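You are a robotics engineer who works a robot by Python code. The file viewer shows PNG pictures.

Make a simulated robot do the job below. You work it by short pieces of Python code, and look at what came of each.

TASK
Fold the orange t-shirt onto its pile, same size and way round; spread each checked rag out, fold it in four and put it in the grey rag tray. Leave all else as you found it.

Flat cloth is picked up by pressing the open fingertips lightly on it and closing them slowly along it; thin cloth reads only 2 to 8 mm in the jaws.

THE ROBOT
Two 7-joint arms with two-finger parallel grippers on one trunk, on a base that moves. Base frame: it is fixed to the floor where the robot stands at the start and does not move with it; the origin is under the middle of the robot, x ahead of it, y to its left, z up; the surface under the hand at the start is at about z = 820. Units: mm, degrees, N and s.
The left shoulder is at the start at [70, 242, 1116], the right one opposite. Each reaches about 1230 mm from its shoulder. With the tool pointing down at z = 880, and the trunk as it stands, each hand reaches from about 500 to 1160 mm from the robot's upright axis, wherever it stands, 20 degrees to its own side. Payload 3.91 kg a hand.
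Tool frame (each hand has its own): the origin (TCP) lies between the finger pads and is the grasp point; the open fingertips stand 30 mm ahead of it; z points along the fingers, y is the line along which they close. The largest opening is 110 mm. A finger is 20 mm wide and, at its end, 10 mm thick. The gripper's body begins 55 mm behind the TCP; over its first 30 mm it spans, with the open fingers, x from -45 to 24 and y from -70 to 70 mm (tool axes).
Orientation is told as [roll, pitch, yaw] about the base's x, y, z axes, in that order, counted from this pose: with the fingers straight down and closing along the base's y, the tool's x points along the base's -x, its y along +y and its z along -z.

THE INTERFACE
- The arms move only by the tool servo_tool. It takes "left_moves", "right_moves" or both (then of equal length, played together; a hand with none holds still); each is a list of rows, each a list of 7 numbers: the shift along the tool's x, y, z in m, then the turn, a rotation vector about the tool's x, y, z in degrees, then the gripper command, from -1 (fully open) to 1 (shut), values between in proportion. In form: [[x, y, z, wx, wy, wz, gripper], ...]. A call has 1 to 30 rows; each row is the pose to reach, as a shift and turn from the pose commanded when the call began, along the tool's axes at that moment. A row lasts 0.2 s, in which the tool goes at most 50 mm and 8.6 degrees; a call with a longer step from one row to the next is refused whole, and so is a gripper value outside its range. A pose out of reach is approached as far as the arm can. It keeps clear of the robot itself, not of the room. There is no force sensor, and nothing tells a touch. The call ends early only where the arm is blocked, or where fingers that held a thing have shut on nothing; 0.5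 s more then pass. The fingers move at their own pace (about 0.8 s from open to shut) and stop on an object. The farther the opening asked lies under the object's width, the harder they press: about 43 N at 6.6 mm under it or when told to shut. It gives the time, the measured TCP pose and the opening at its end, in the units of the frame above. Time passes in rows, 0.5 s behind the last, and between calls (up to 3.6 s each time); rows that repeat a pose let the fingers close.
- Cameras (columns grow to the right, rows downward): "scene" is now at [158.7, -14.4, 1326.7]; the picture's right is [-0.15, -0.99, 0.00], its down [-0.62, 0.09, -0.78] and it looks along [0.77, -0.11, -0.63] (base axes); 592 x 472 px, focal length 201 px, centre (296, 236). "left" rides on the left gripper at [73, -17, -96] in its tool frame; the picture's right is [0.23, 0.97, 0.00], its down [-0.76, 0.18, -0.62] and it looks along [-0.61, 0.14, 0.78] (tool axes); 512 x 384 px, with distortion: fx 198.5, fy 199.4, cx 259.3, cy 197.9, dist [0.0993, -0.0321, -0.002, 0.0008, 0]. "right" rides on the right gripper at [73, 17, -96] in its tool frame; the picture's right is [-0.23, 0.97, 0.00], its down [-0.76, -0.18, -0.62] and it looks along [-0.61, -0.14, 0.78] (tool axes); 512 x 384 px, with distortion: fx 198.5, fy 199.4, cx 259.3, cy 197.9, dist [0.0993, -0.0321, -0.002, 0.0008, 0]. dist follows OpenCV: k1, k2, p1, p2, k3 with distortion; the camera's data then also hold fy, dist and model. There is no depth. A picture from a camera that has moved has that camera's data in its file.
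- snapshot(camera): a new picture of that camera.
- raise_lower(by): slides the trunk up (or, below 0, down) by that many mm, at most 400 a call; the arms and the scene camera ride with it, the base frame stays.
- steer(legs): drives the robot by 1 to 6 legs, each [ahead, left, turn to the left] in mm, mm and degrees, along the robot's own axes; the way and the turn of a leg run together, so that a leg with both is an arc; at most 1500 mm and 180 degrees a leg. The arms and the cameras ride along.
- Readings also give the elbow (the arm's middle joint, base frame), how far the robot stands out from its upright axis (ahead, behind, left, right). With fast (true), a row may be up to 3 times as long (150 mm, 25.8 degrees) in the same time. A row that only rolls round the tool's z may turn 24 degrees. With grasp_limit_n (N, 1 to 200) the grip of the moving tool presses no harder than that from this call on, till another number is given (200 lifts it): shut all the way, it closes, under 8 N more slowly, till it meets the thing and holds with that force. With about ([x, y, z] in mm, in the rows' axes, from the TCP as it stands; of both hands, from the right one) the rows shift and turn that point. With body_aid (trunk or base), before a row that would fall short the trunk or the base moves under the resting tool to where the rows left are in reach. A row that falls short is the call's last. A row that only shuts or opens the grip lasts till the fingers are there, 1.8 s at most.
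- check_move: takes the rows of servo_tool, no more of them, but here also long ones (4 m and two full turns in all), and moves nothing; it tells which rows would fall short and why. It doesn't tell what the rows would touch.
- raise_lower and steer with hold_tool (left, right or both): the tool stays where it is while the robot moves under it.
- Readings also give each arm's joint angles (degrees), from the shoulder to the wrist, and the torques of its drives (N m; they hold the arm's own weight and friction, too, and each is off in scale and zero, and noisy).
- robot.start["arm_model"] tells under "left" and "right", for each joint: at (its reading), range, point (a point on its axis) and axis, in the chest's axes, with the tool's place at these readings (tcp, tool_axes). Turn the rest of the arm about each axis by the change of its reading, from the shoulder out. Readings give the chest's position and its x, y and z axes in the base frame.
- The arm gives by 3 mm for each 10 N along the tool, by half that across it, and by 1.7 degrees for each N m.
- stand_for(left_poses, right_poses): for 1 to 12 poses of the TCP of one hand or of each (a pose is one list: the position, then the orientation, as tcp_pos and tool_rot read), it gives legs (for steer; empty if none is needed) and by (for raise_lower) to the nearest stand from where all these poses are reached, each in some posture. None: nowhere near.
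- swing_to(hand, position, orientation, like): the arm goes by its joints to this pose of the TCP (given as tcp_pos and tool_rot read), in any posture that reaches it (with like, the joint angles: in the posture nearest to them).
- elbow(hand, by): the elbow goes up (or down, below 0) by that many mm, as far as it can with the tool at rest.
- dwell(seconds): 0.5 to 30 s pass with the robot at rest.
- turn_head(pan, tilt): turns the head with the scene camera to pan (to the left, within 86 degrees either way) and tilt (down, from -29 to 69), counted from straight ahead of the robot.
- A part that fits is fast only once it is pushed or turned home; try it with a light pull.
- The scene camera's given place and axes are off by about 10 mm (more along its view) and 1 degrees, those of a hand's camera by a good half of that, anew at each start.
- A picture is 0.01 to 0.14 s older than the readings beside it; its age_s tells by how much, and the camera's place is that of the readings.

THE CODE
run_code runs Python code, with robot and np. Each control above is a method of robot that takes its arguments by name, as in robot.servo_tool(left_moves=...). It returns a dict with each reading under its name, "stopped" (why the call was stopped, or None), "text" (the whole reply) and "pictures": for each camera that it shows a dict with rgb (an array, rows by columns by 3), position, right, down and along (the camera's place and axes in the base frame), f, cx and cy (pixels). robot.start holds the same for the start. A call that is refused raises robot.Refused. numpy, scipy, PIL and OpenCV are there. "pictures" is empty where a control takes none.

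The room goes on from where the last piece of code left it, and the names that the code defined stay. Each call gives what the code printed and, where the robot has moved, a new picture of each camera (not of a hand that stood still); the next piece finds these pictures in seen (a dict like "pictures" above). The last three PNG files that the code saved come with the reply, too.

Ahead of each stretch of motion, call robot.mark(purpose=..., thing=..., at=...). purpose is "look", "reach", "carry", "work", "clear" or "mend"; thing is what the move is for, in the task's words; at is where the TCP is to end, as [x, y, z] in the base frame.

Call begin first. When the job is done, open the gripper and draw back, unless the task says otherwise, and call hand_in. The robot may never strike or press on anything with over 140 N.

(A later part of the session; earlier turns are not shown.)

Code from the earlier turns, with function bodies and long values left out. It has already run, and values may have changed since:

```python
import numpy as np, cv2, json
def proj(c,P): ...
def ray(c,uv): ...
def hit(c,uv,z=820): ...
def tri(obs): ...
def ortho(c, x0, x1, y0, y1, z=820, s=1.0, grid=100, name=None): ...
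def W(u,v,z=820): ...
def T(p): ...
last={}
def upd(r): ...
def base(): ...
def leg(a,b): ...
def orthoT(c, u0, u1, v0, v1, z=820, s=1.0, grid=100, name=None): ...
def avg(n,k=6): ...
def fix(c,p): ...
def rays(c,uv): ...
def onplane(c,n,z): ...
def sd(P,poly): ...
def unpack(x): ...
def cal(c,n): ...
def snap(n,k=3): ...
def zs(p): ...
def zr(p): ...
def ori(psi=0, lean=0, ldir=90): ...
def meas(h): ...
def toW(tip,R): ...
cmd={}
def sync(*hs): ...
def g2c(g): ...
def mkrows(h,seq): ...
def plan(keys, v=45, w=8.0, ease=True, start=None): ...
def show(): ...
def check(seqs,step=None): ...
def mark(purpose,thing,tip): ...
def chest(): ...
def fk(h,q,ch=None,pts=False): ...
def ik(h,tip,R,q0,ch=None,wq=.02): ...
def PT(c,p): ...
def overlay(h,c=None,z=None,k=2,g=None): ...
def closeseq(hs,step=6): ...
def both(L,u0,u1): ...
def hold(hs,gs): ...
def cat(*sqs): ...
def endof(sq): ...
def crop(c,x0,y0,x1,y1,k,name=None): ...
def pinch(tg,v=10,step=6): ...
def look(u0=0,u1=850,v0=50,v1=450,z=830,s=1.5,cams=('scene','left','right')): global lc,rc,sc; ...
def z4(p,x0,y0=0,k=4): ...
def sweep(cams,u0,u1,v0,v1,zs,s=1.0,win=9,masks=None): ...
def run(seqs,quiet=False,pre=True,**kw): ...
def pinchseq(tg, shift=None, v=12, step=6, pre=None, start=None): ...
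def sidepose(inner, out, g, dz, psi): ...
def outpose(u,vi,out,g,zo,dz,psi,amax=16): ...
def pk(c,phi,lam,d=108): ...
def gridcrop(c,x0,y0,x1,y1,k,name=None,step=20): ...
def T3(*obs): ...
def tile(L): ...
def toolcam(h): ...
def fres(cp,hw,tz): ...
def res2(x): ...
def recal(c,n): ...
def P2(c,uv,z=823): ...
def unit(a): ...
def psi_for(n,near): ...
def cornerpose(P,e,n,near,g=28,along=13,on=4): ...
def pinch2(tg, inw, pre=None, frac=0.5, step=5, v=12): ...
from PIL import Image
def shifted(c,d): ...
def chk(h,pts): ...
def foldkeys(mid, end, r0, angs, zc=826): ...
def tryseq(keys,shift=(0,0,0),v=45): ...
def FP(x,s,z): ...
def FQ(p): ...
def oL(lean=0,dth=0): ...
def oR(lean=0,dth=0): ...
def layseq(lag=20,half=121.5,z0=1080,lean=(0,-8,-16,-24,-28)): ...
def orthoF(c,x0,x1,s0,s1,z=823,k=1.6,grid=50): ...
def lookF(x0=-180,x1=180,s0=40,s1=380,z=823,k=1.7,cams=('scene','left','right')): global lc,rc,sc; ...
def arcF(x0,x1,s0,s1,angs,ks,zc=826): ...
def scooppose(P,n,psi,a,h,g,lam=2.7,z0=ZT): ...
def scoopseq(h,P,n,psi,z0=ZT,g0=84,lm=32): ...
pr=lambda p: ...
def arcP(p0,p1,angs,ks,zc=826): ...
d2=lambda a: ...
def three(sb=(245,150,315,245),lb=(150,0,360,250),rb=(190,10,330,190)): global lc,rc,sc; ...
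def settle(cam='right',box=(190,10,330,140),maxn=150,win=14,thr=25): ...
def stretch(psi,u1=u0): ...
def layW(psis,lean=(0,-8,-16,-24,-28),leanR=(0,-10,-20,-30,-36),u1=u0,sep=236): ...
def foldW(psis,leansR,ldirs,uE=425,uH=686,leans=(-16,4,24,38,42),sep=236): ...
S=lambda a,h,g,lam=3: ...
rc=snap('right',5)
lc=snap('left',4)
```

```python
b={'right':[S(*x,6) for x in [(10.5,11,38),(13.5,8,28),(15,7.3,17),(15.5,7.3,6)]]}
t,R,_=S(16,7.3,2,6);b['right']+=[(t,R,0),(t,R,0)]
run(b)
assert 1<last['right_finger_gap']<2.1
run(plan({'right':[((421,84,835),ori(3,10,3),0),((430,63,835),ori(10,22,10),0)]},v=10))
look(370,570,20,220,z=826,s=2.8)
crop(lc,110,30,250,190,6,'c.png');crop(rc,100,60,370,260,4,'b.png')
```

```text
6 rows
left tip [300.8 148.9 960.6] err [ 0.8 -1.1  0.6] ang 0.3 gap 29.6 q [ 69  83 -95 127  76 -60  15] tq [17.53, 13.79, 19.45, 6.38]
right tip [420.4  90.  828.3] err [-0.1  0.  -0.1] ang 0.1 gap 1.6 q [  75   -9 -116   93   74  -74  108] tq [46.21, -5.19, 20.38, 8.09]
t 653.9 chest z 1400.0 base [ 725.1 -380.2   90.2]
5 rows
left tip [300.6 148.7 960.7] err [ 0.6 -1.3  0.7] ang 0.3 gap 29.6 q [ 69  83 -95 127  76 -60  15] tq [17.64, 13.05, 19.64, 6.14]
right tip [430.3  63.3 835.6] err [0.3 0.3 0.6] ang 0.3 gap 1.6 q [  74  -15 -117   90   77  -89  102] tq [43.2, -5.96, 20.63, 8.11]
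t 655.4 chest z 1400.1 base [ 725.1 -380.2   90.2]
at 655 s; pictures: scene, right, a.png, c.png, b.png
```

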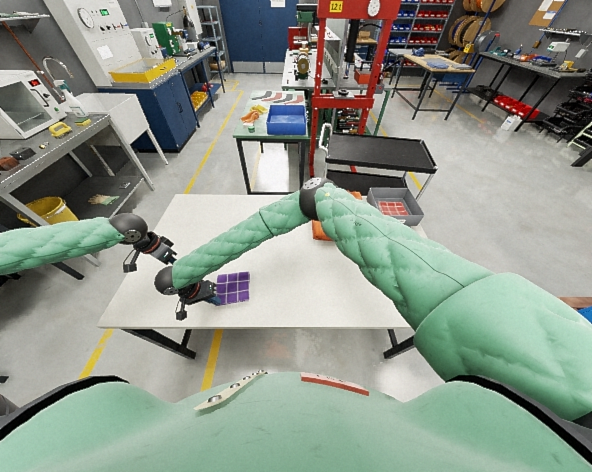

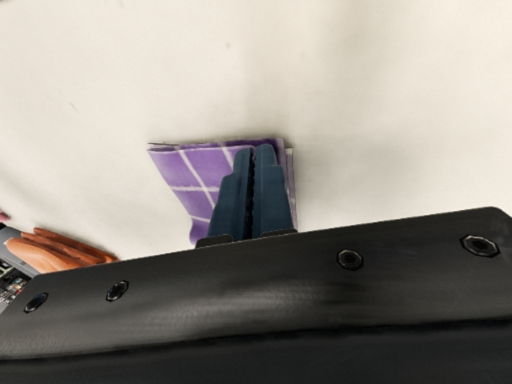

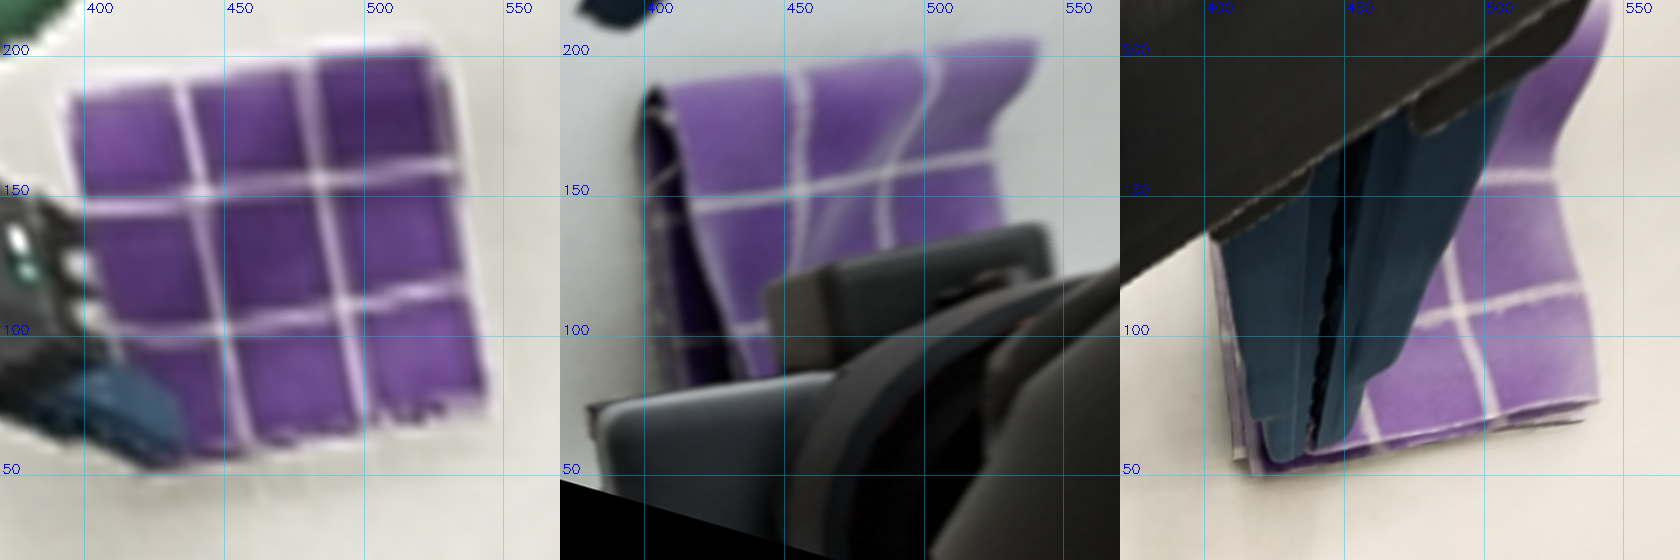

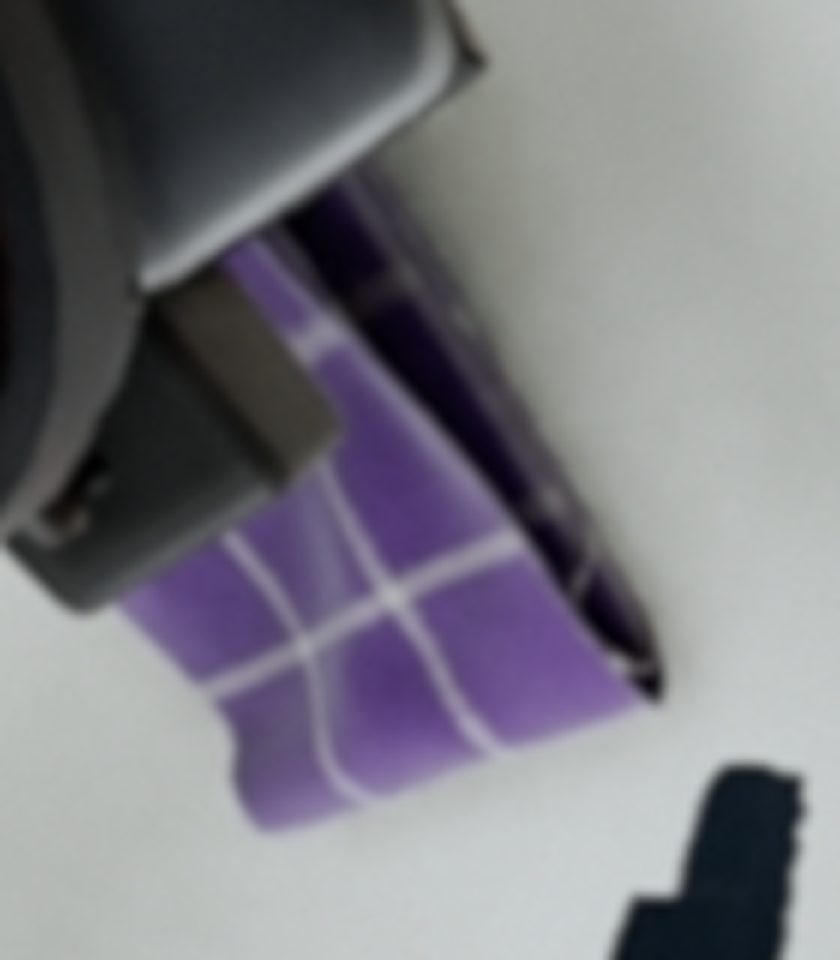

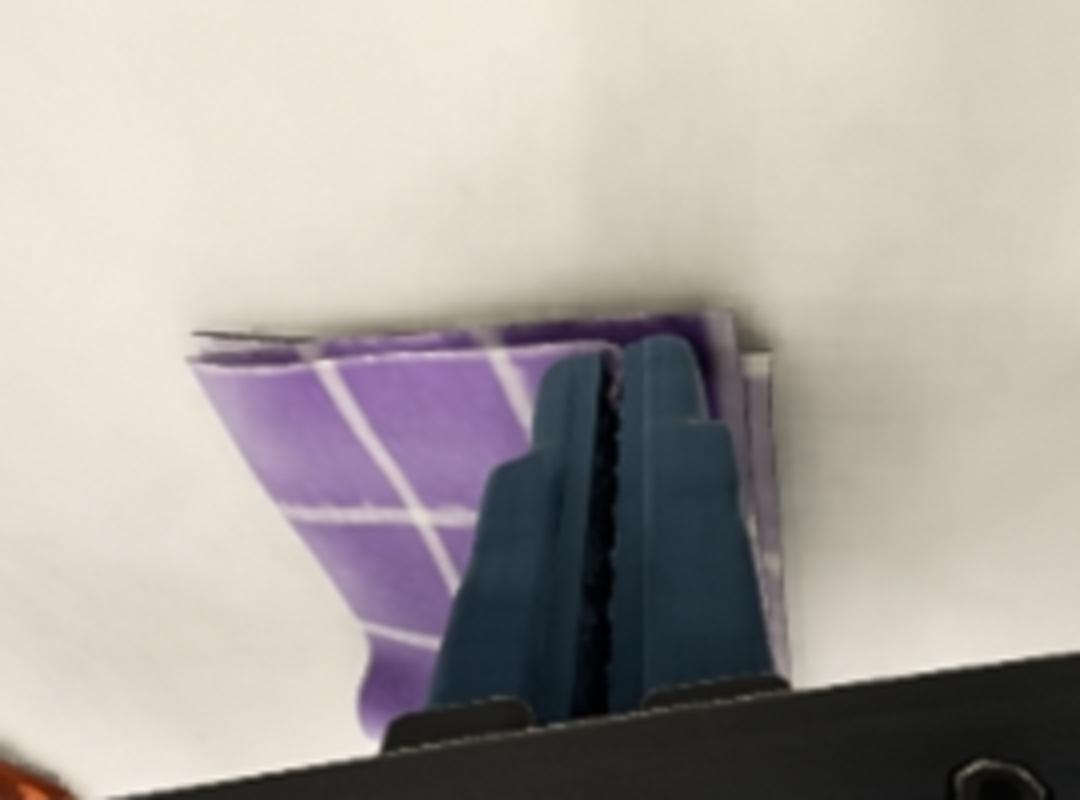

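```python
t,R=cmd['right'];a={'right':[(t,R,18)]}
P=np.array([403.5,120,0]);n=d2(6);PS=6
b=plan({'right':[((416,61,833),ori(10,20,10),18),((408,64,846),ori(9,14,9),30),(S(-7,22,90,4)[0],ori(6,5,6),90),S(-7,10,90,4)]},v=[9,12,24,10],start=endof(a))
mark('reach','purple checked rag',S(-7,-2,90,4)[0])
run(cat(a,b))
look(370,570,20,220,z=825,s=2.8)
crop(lc,110,30,250,190,6,'c.png');crop(rc,130,0,400,260,4,'b.png')
```

```text
10 rows
left tip [300.3 148.7 960.4] err [ 0.3 -1.3  0.4] ang 0.3 gap 29.6 q [ 68  83 -96 127  76 -60  15] tq [17.86, 13.17, 20.15, 7.09]
right tip [441.2 123.9 834.6] err [ 0.  -0.1  0.4] ang 0.1 gap 89.6 q [  72   -4 -111   94   70  -76   99] tq [46.19, -5.06, 20.58, 8.95]
t 658.1 chest z 1400.9 base [ 725.1 -380.3   90.2]
at 658 s; pictures: scene, right, a.png, c.png, b.png
```

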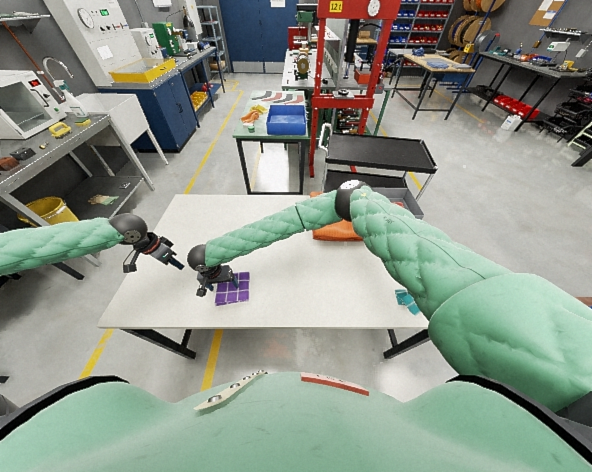

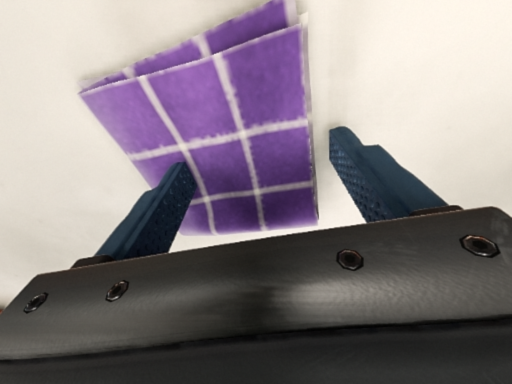

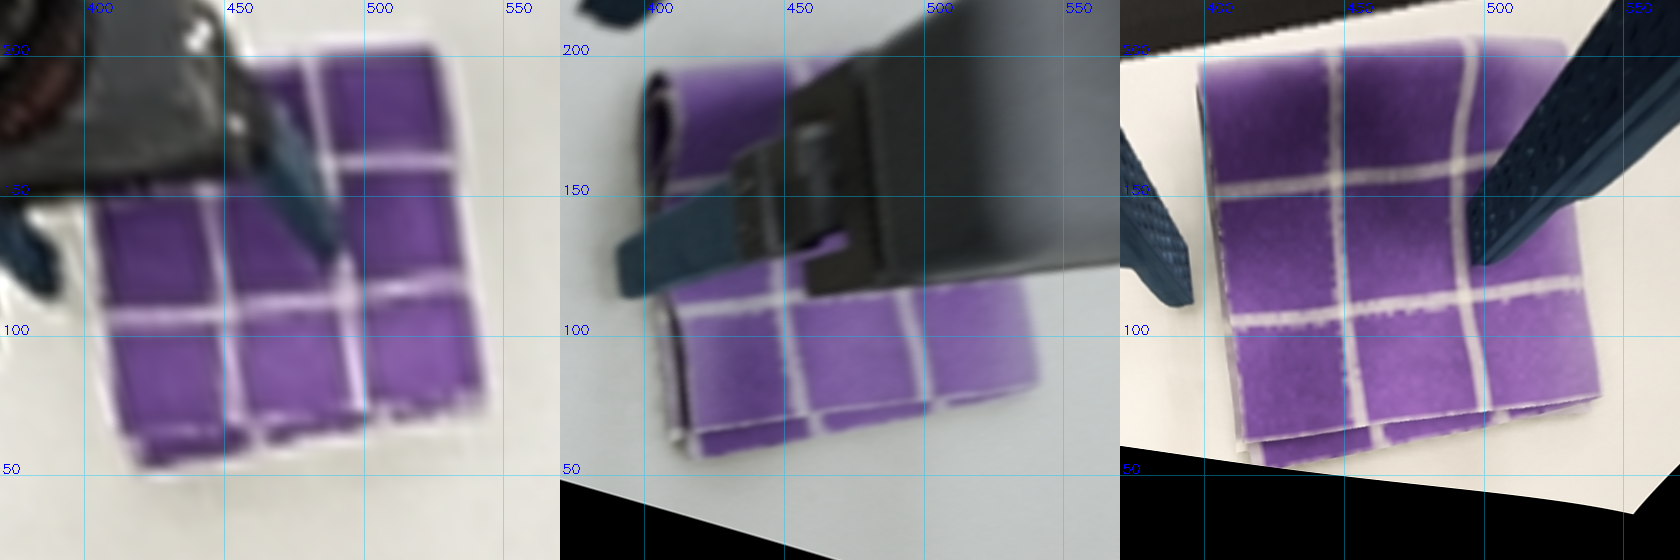

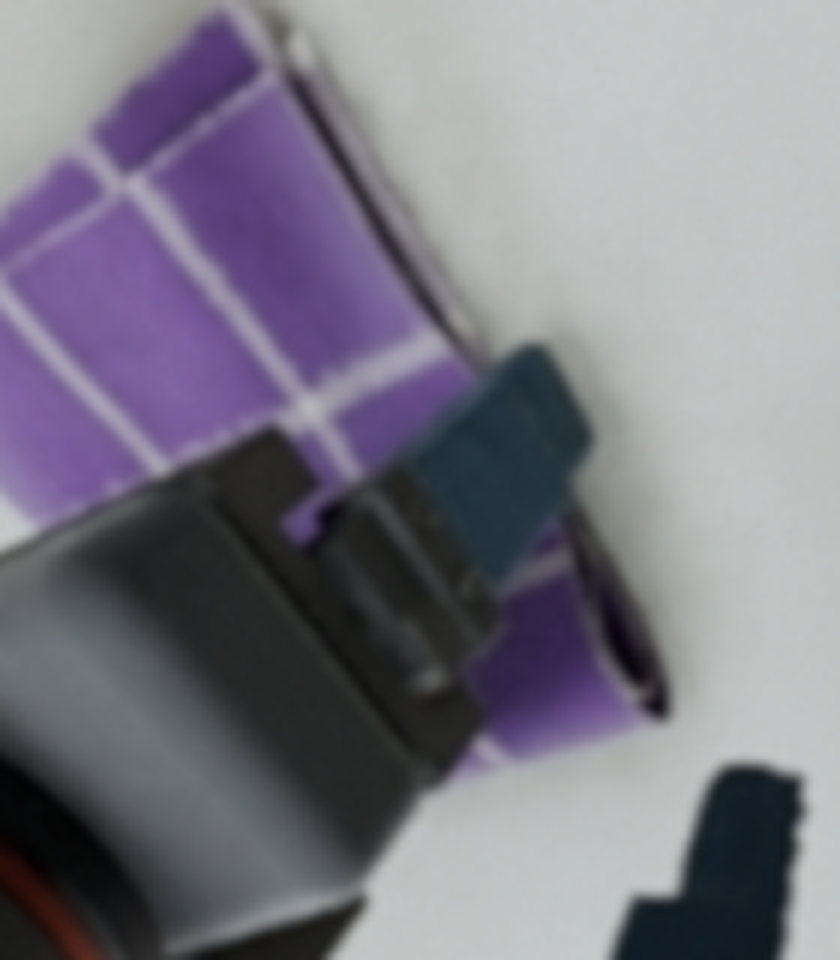

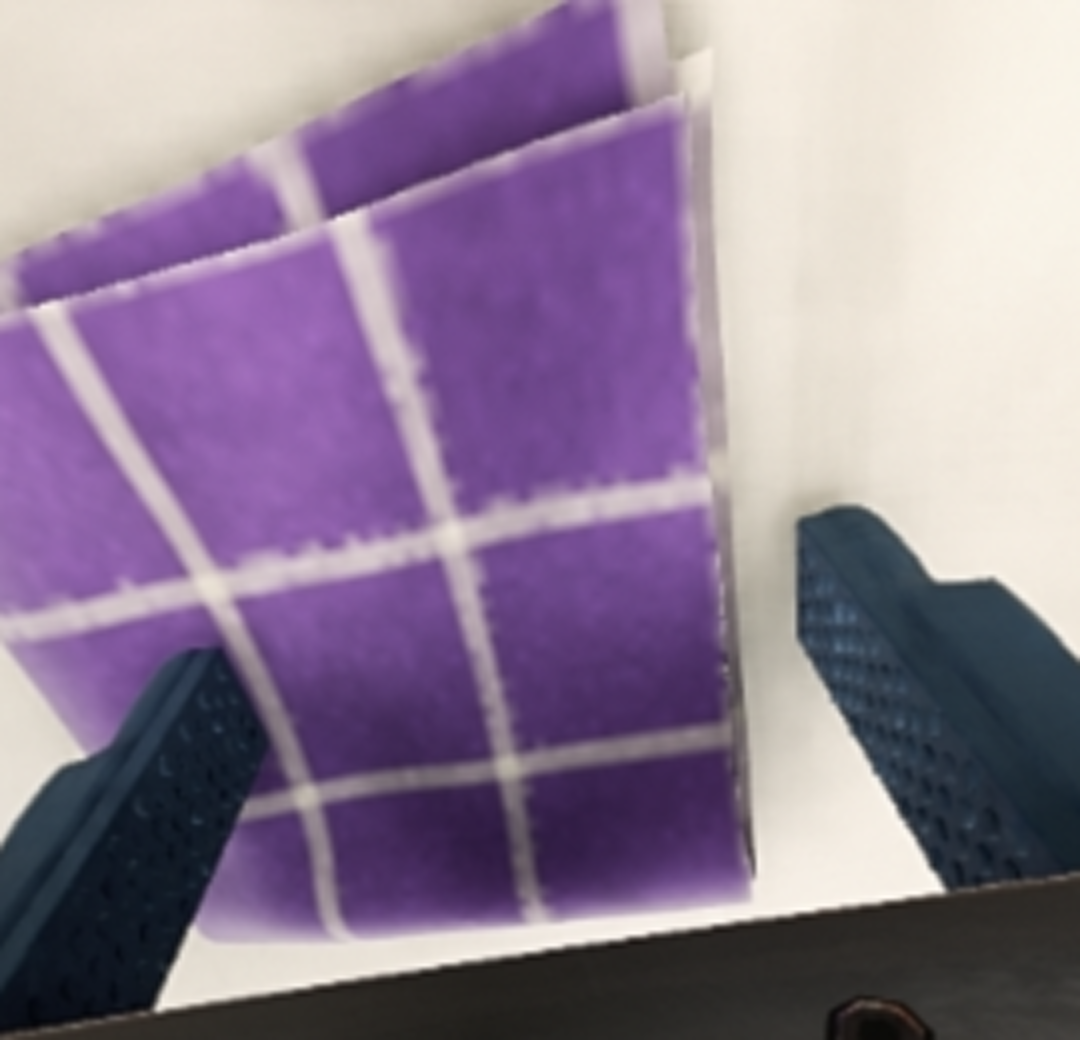

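```python
P=np.array([404.5,120,0])
run({'right':[S(*x,3.8) for x in [(-6,2,90),(-6,-2.3,90),(-1,-2.3,90),(3,-2.3,90),(6,-1.3,84),(9,1.3,76),(12,4.7,68),(15,8.5,60),(18,12,52)]]})
rc=snap('right',5);lc=snap('left',4)
crop(rc,150,20,400,250,4,'a.png');crop(lc,110,30,250,190,6,'c.png');orthoT(rc,380,570,30,220,z=826,s=4,grid=25,name='b.png')
```

```text
9 rows
left tip [300.8 148.8 960.6] err [ 0.8 -1.2  0.6] ang 0.3 gap 29.6 q [ 68  83 -96 127  76 -60  15] tq [17.11, 12.88, 20.25, 6.67]
right tip [448.2 124.9 835.1] err [-0.   0.3  0.3] ang 0.1 gap 52.0 q [  72   -3 -111   95   70  -76   98] tq [46.48, -4.7, 20.77, 9.13]
t 660.8 chest z 1400.9 base [ 725.1 -380.2   90.2]
at 661 s; pictures: scene, right, a.png, c.png, b.png
```

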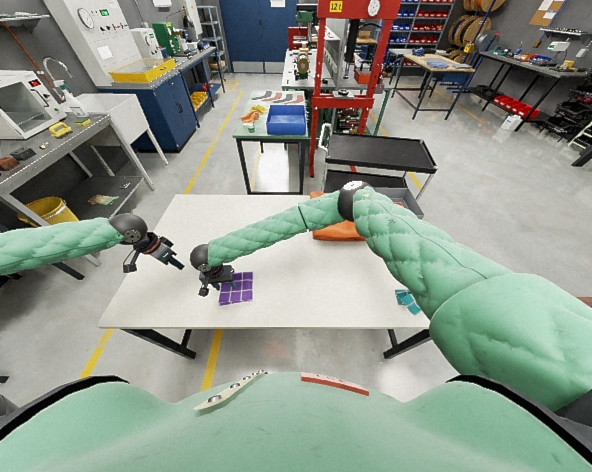

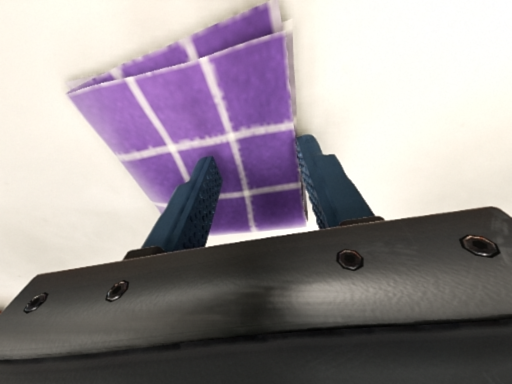

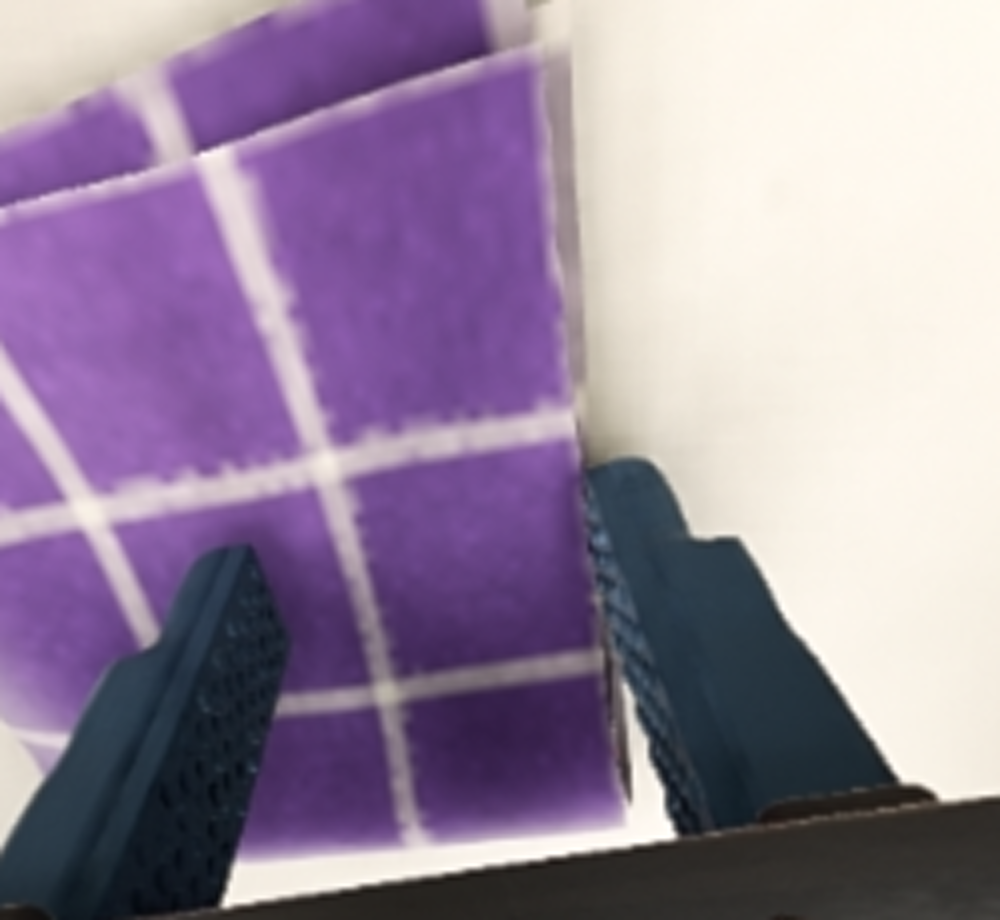

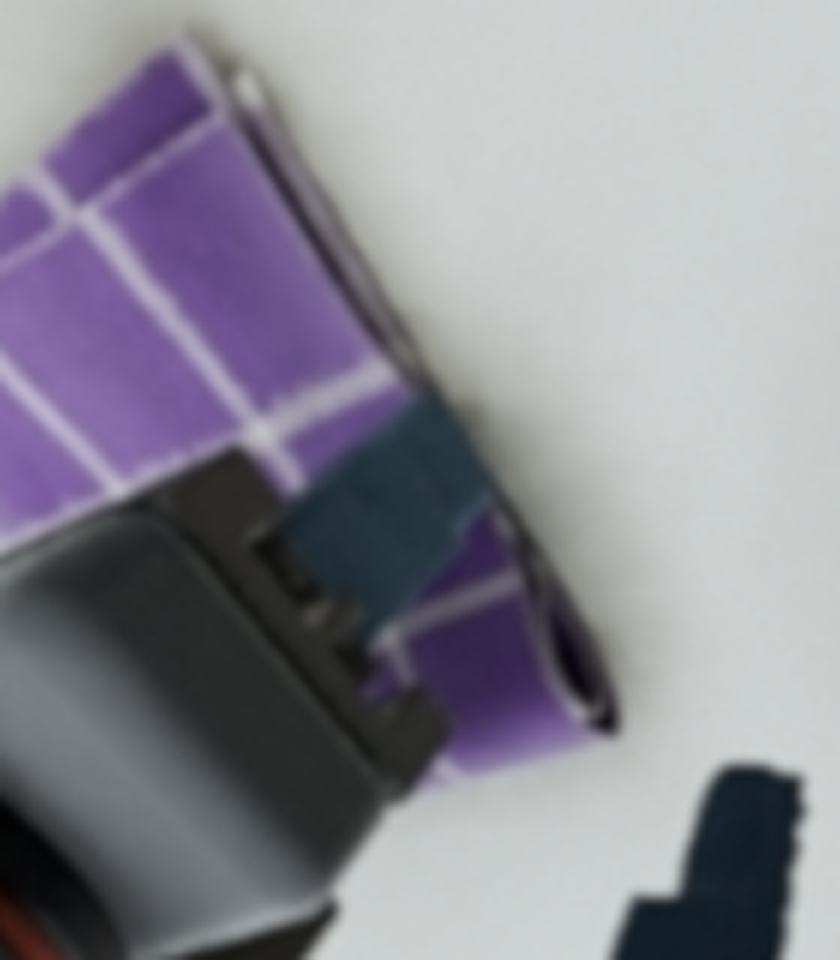

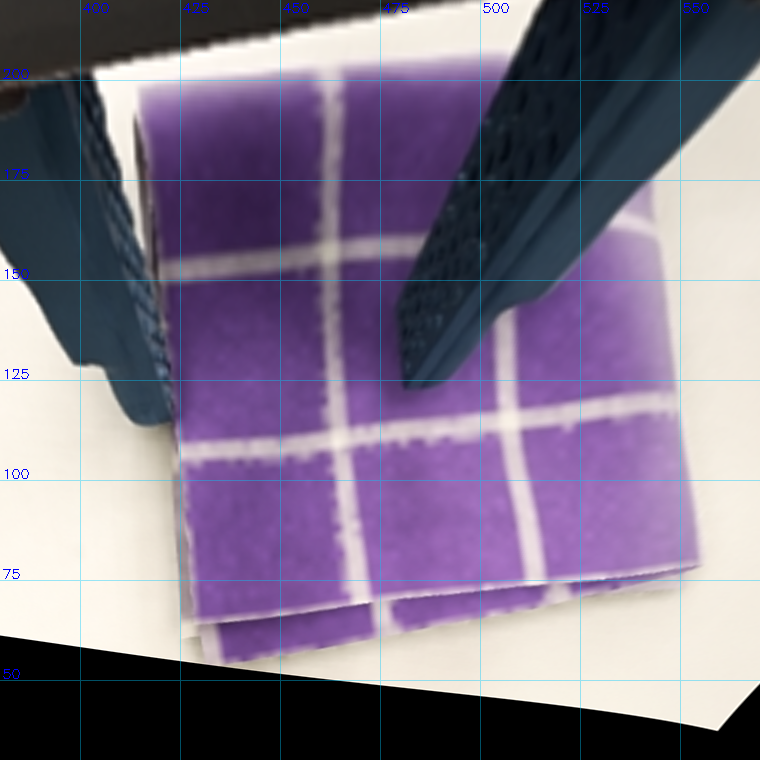

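```python
P=np.array([426.7,57.8,0]);n=d2(51);PS=51
mark('mend','purple checked rag',S(-7,-2,100,4)[0])
a=plan({'right':[((446,110,846),ori(15,4,15),70),(S(-8,18,100,4)[0],ori(48,4,48),100),S(-7,3,100,4)]},v=[14,24,10])
run(a)
rc=snap('right',5)
Image.fromarray(overlay('right',rc,k=2,z=822)).save('a.png');orthoT(rc,390,580,20,210,z=824,s=4,grid=25,name='b.png')
```

```text
9 rows
left tip [300.7 148.7 960.6] err [ 0.7 -1.3  0.6] ang 0.3 gap 29.6 q [ 68  83 -96 127  76 -60  15] tq [17.42, 13.41, 19.48, 6.86]
right tip [453.5  91.5 827.8] err [-0.2  0.4  0.3] ang 0.1 gap 100.0 q [  76   -5 -117  100   68  -71   62] tq [46.67, -3.51, 20.3, 8.64]
t 663.3 chest z 1400.9 base [ 725.1 -380.2   90.2]
at 663 s; pictures: scene, right, a.png, b.png
```

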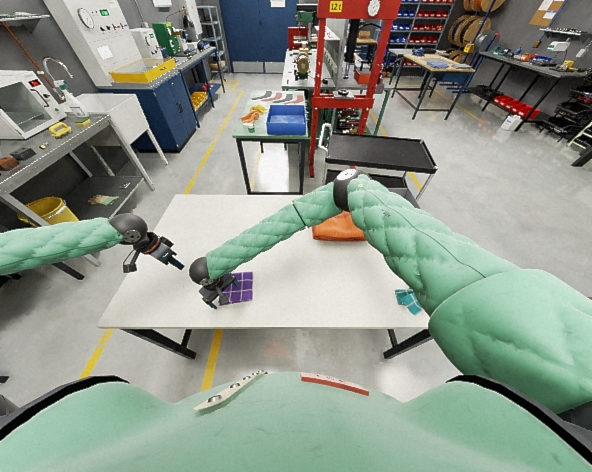

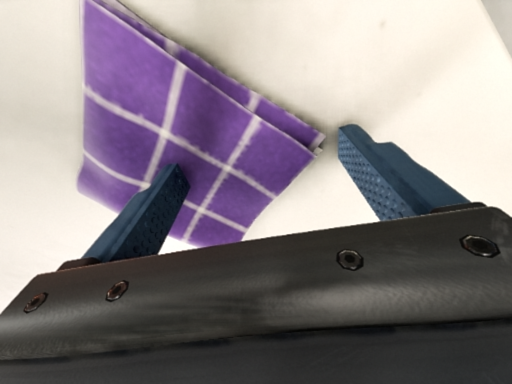

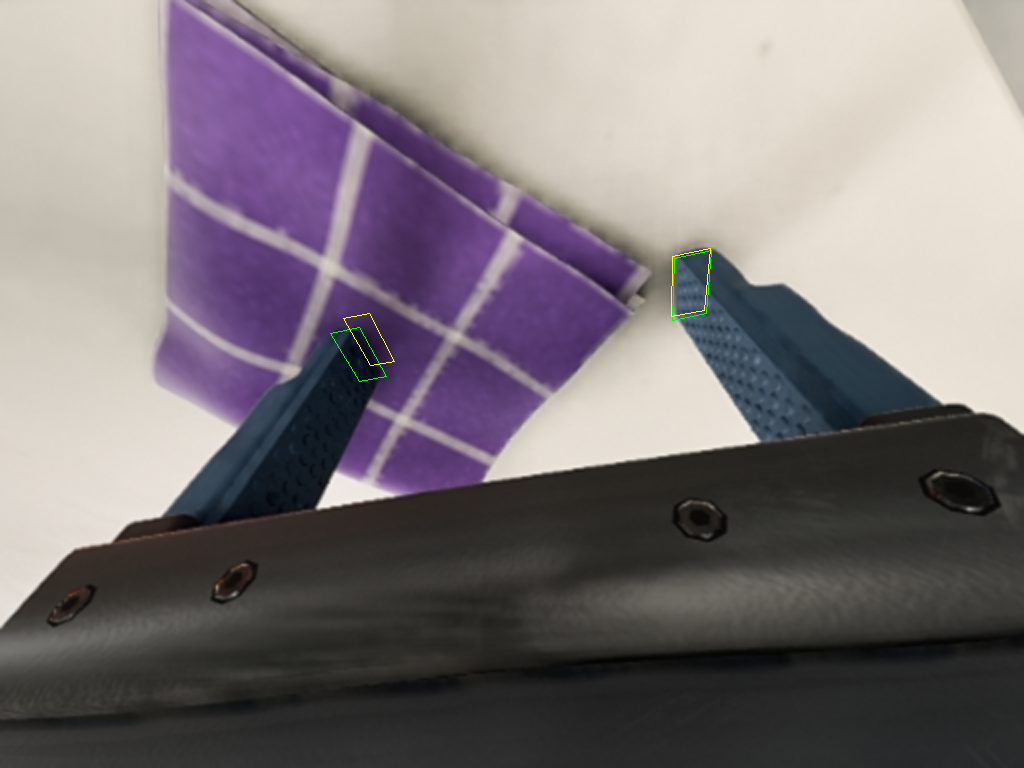

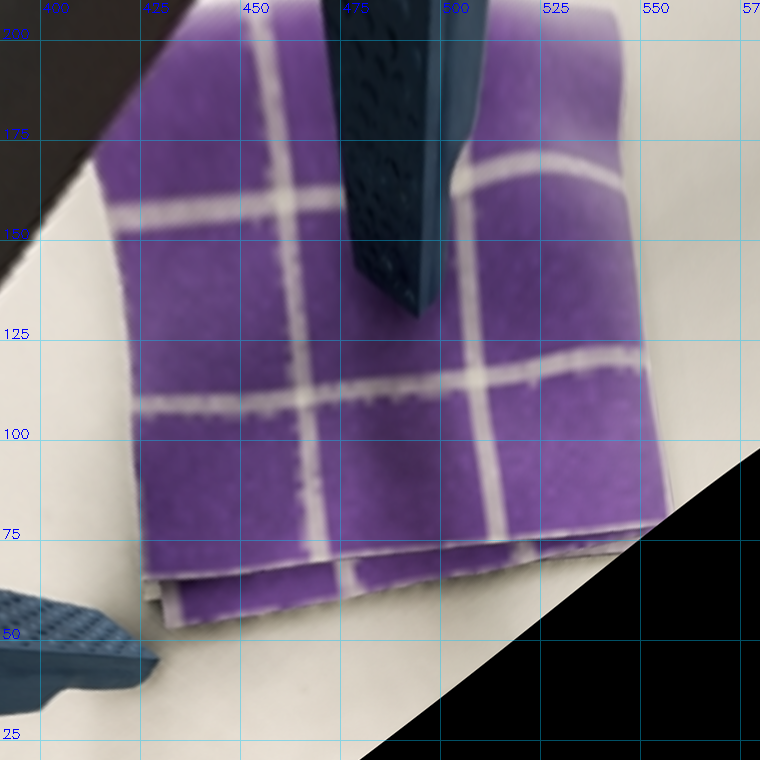

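```python
P=np.array([423.3,63,0]);n=d2(42);PS=42
a=plan({'right':[S(-6,2,100,4)]},v=12)
b={'right':[S(*x,4) for x in [(-6,-2.2,100),(-1,-2.2,100),(3,-2.2,100),(6,-1.2,94),(9,1.3,86),(12,4.5,78),(15,8,70),(18,11.5,62),(21,14.5,54)]]}
run(cat(a,b))
rc=snap('right',5);lc=snap('left',4)
crop(rc,150,20,400,250,4,'a.png');crop(lc,90,10,230,170,6,'c.png');orthoT(rc,400,590,30,220,z=826,s=4,grid=25,name='b.png')
```

```text
11 rows
left tip [300.8 148.8 960.6] err [ 0.8 -1.2  0.6] ang 0.3 gap 29.6 q [ 68  83 -96 127  76 -60  15] tq [17.85, 12.17, 19.9, 6.77]
right tip [458.8  95.5 838. ] err [-0.1  0.5  0.6] ang 0.1 gap 53.6 q [  76   -4 -116  100   68  -72   70] tq [46.1, -4.23, 20.13, 8.24]
t 666.4 chest z 1401.2 base [ 725.1 -380.2   90.2]
at 666 s; pictures: scene, right, a.png, c.png, b.png
```

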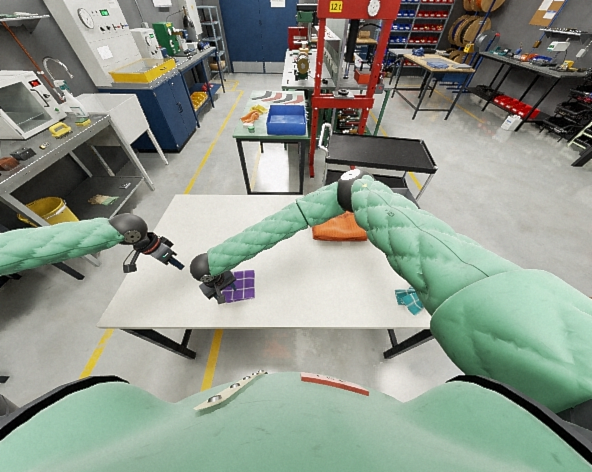

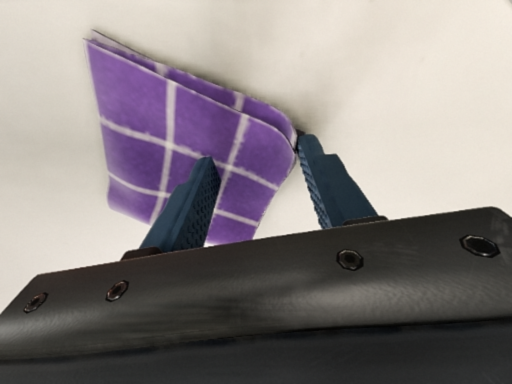

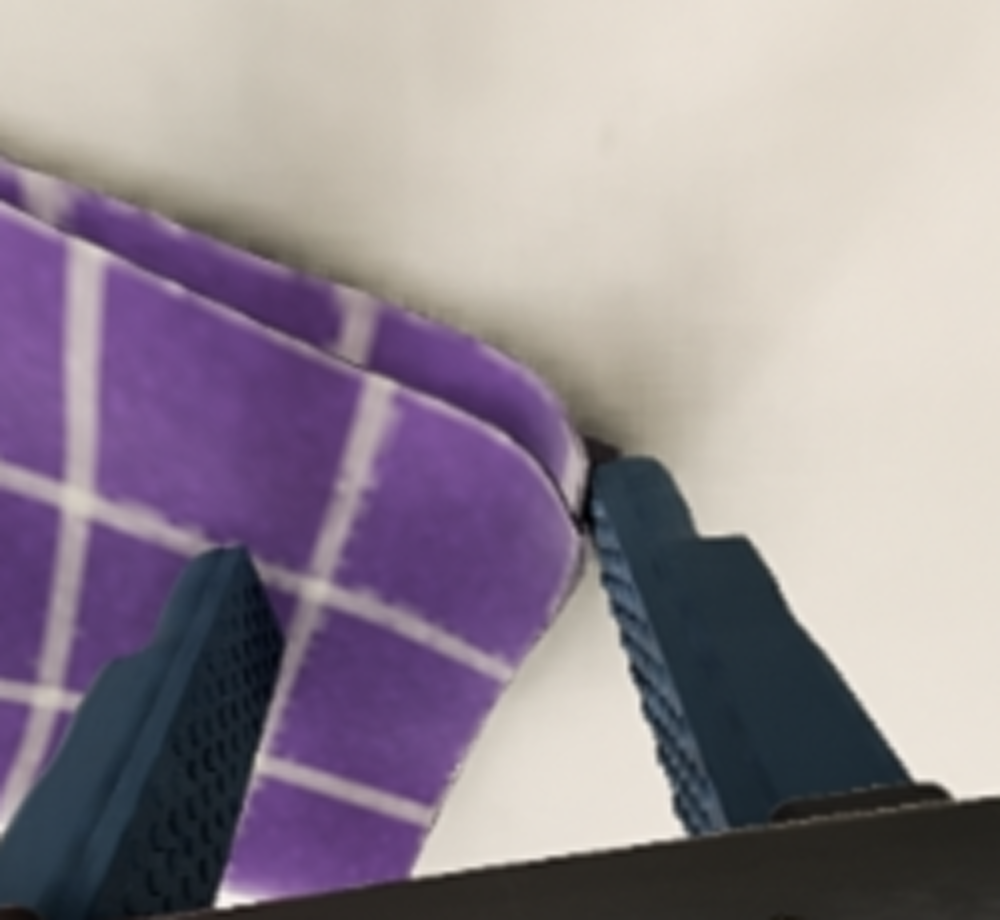

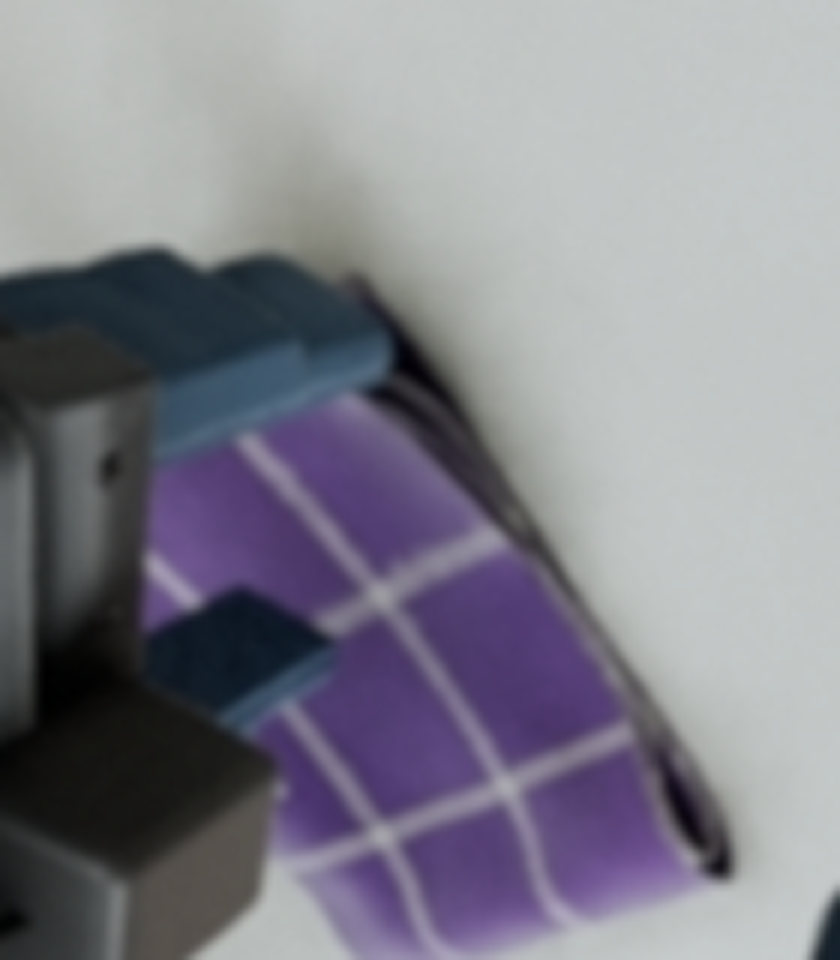

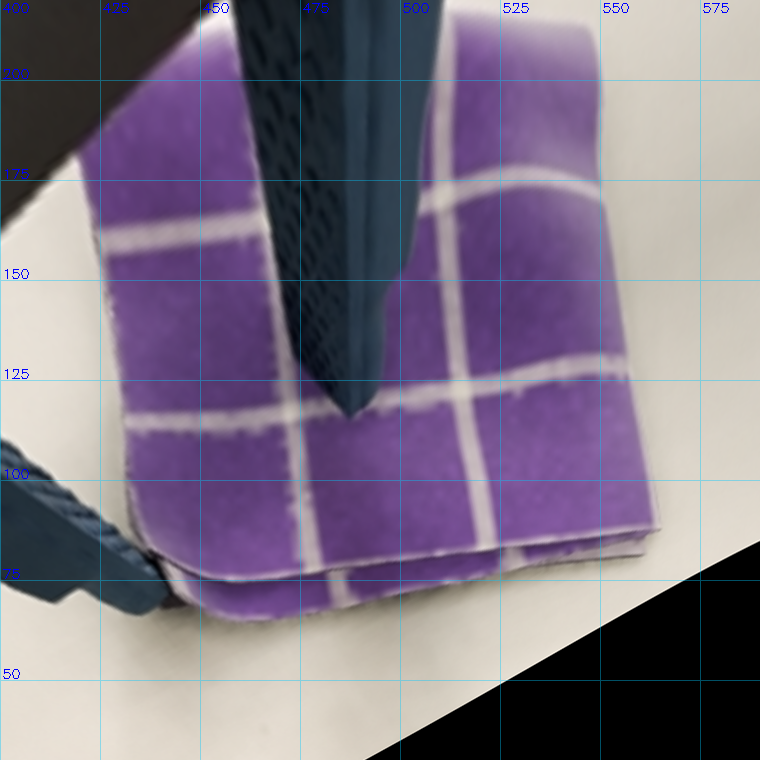

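```python
mark('mend','purple checked rag',(490,34,824))
a={'right':[S(14,13,60,4),S(6,12,66,4)]}
b=plan({'right':[((466,104,846),ori(58,2,58),50),((491,131,842),ori(92),28),((492,133,830),ori(97),28),((492,133,823.6),ori(97),28)]},v=[14,20,10,5],start=endof(a))
c=plan({'right':[((497,36,823.6),ori(90),28)]},v=18,start=endof(b))
run(cat(a,b,c))
look(400,600,-70,150,z=824,s=2.8)
crop(rc,0,0,512,300,2,'b.png')
```

```text
19 rows
left tip [300.7 148.8 960.6] err [ 0.7 -1.2  0.6] ang 0.3 gap 29.6 q [ 68  83 -96 127  76 -60  15] tq [16.93, 12.66, 19.66, 6.61]
right tip [497.2  36.3 823.8] err [0.2 0.3 0.2] ang 0.1 gap 28.0 q [  78   -2 -122  108   67  -65   29] tq [44.18, -2.13, 19.15, 8.96]
t 670.6 chest z 1400.7 base [ 725.1 -380.2   90.2]
at 671 s; pictures: scene, right, a.png, b.png
```

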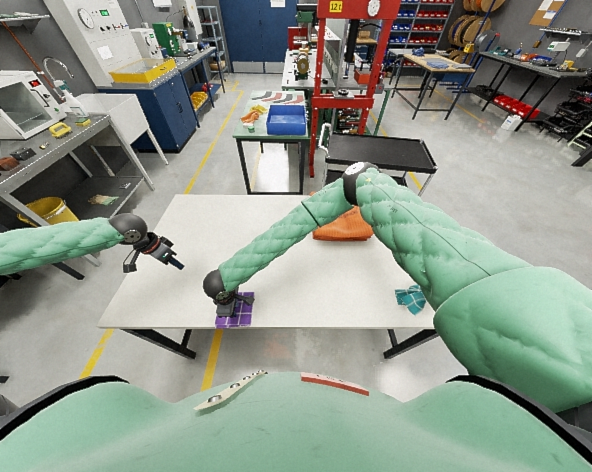

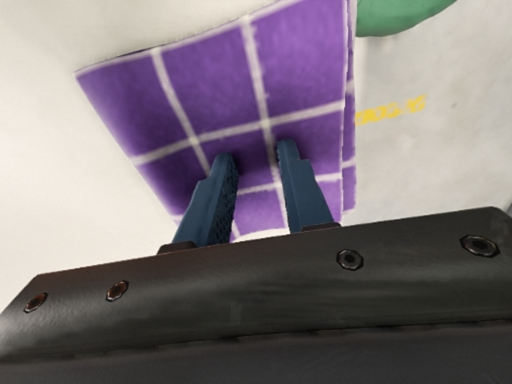

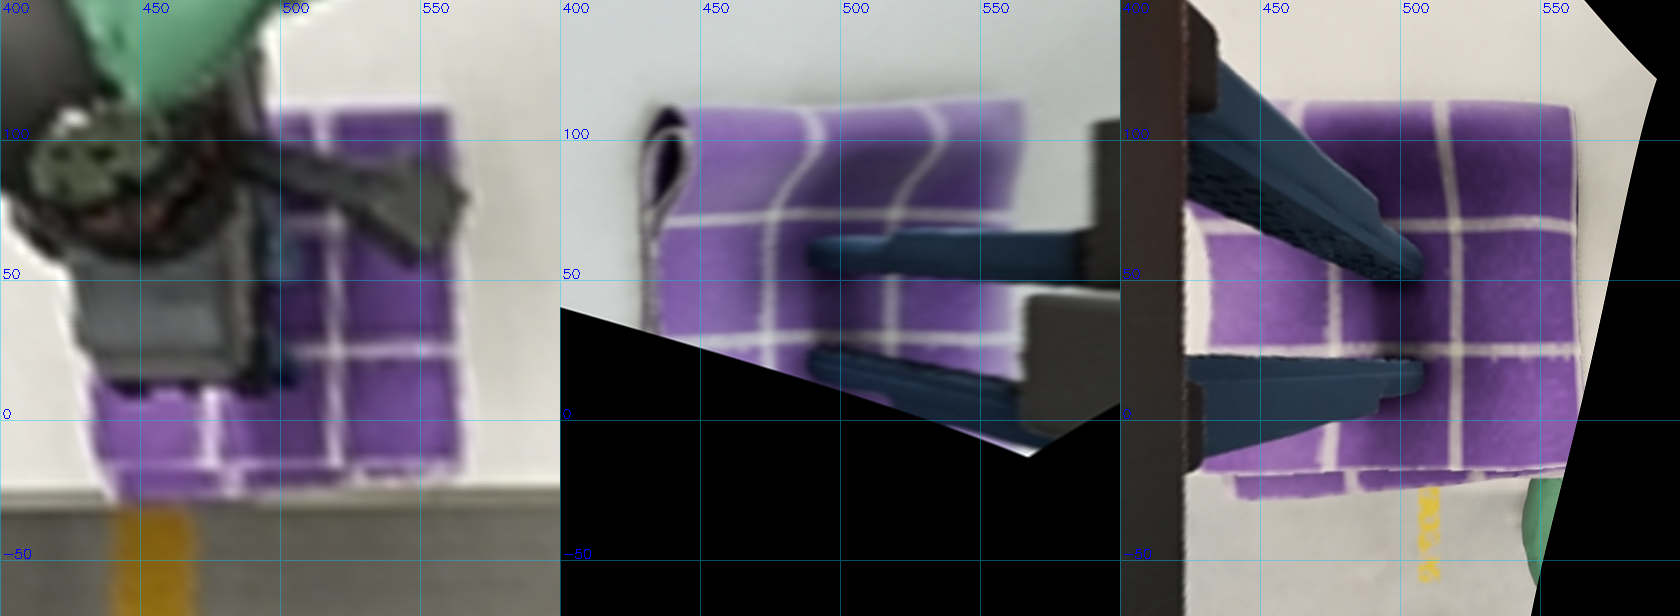

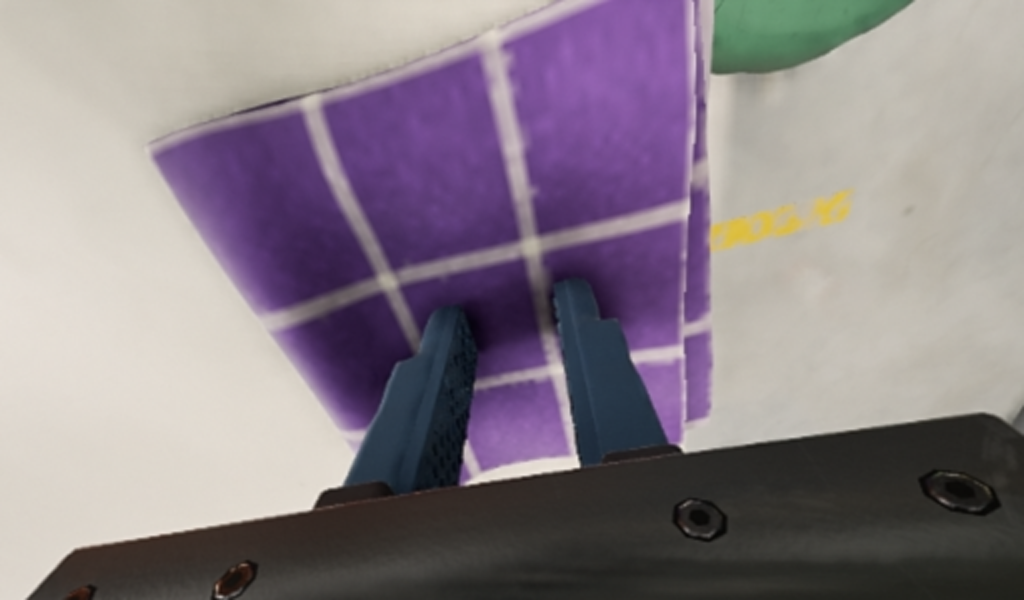

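```python
print(P2(rc,(356.5,20),820.5),P2(rc,(356.5,5),820.5))
run(plan({'right':[((497,8,823.6),ori(90),28)]},v=14))
look(400,600,-100,120,z=822,s=2.8)
crop(rc,0,0,512,300,2,'b.png')
```

```text
[551.7 -22.1 820.5] [556.5 -21.7 820.5]
4 rows
left tip [300.8 148.8 960.6] err [ 0.8 -1.2  0.6] ang 0.3 gap 29.6 q [ 68  83 -96 127  76 -60  15] tq [17.81, 12.92, 19.93, 6.45]
right tip [497.5   8.2 824. ] err [0.5 0.2 0.4] ang 0.1 gap 28.4 q [  78   -3 -122  110   65  -66   32] tq [43.41, -3.05, 18.87, 9.42]
t 671.6 chest z 1400.6 base [ 725.1 -380.2   90.2]
at 672 s; pictures: scene, right, a.png, b.png
```

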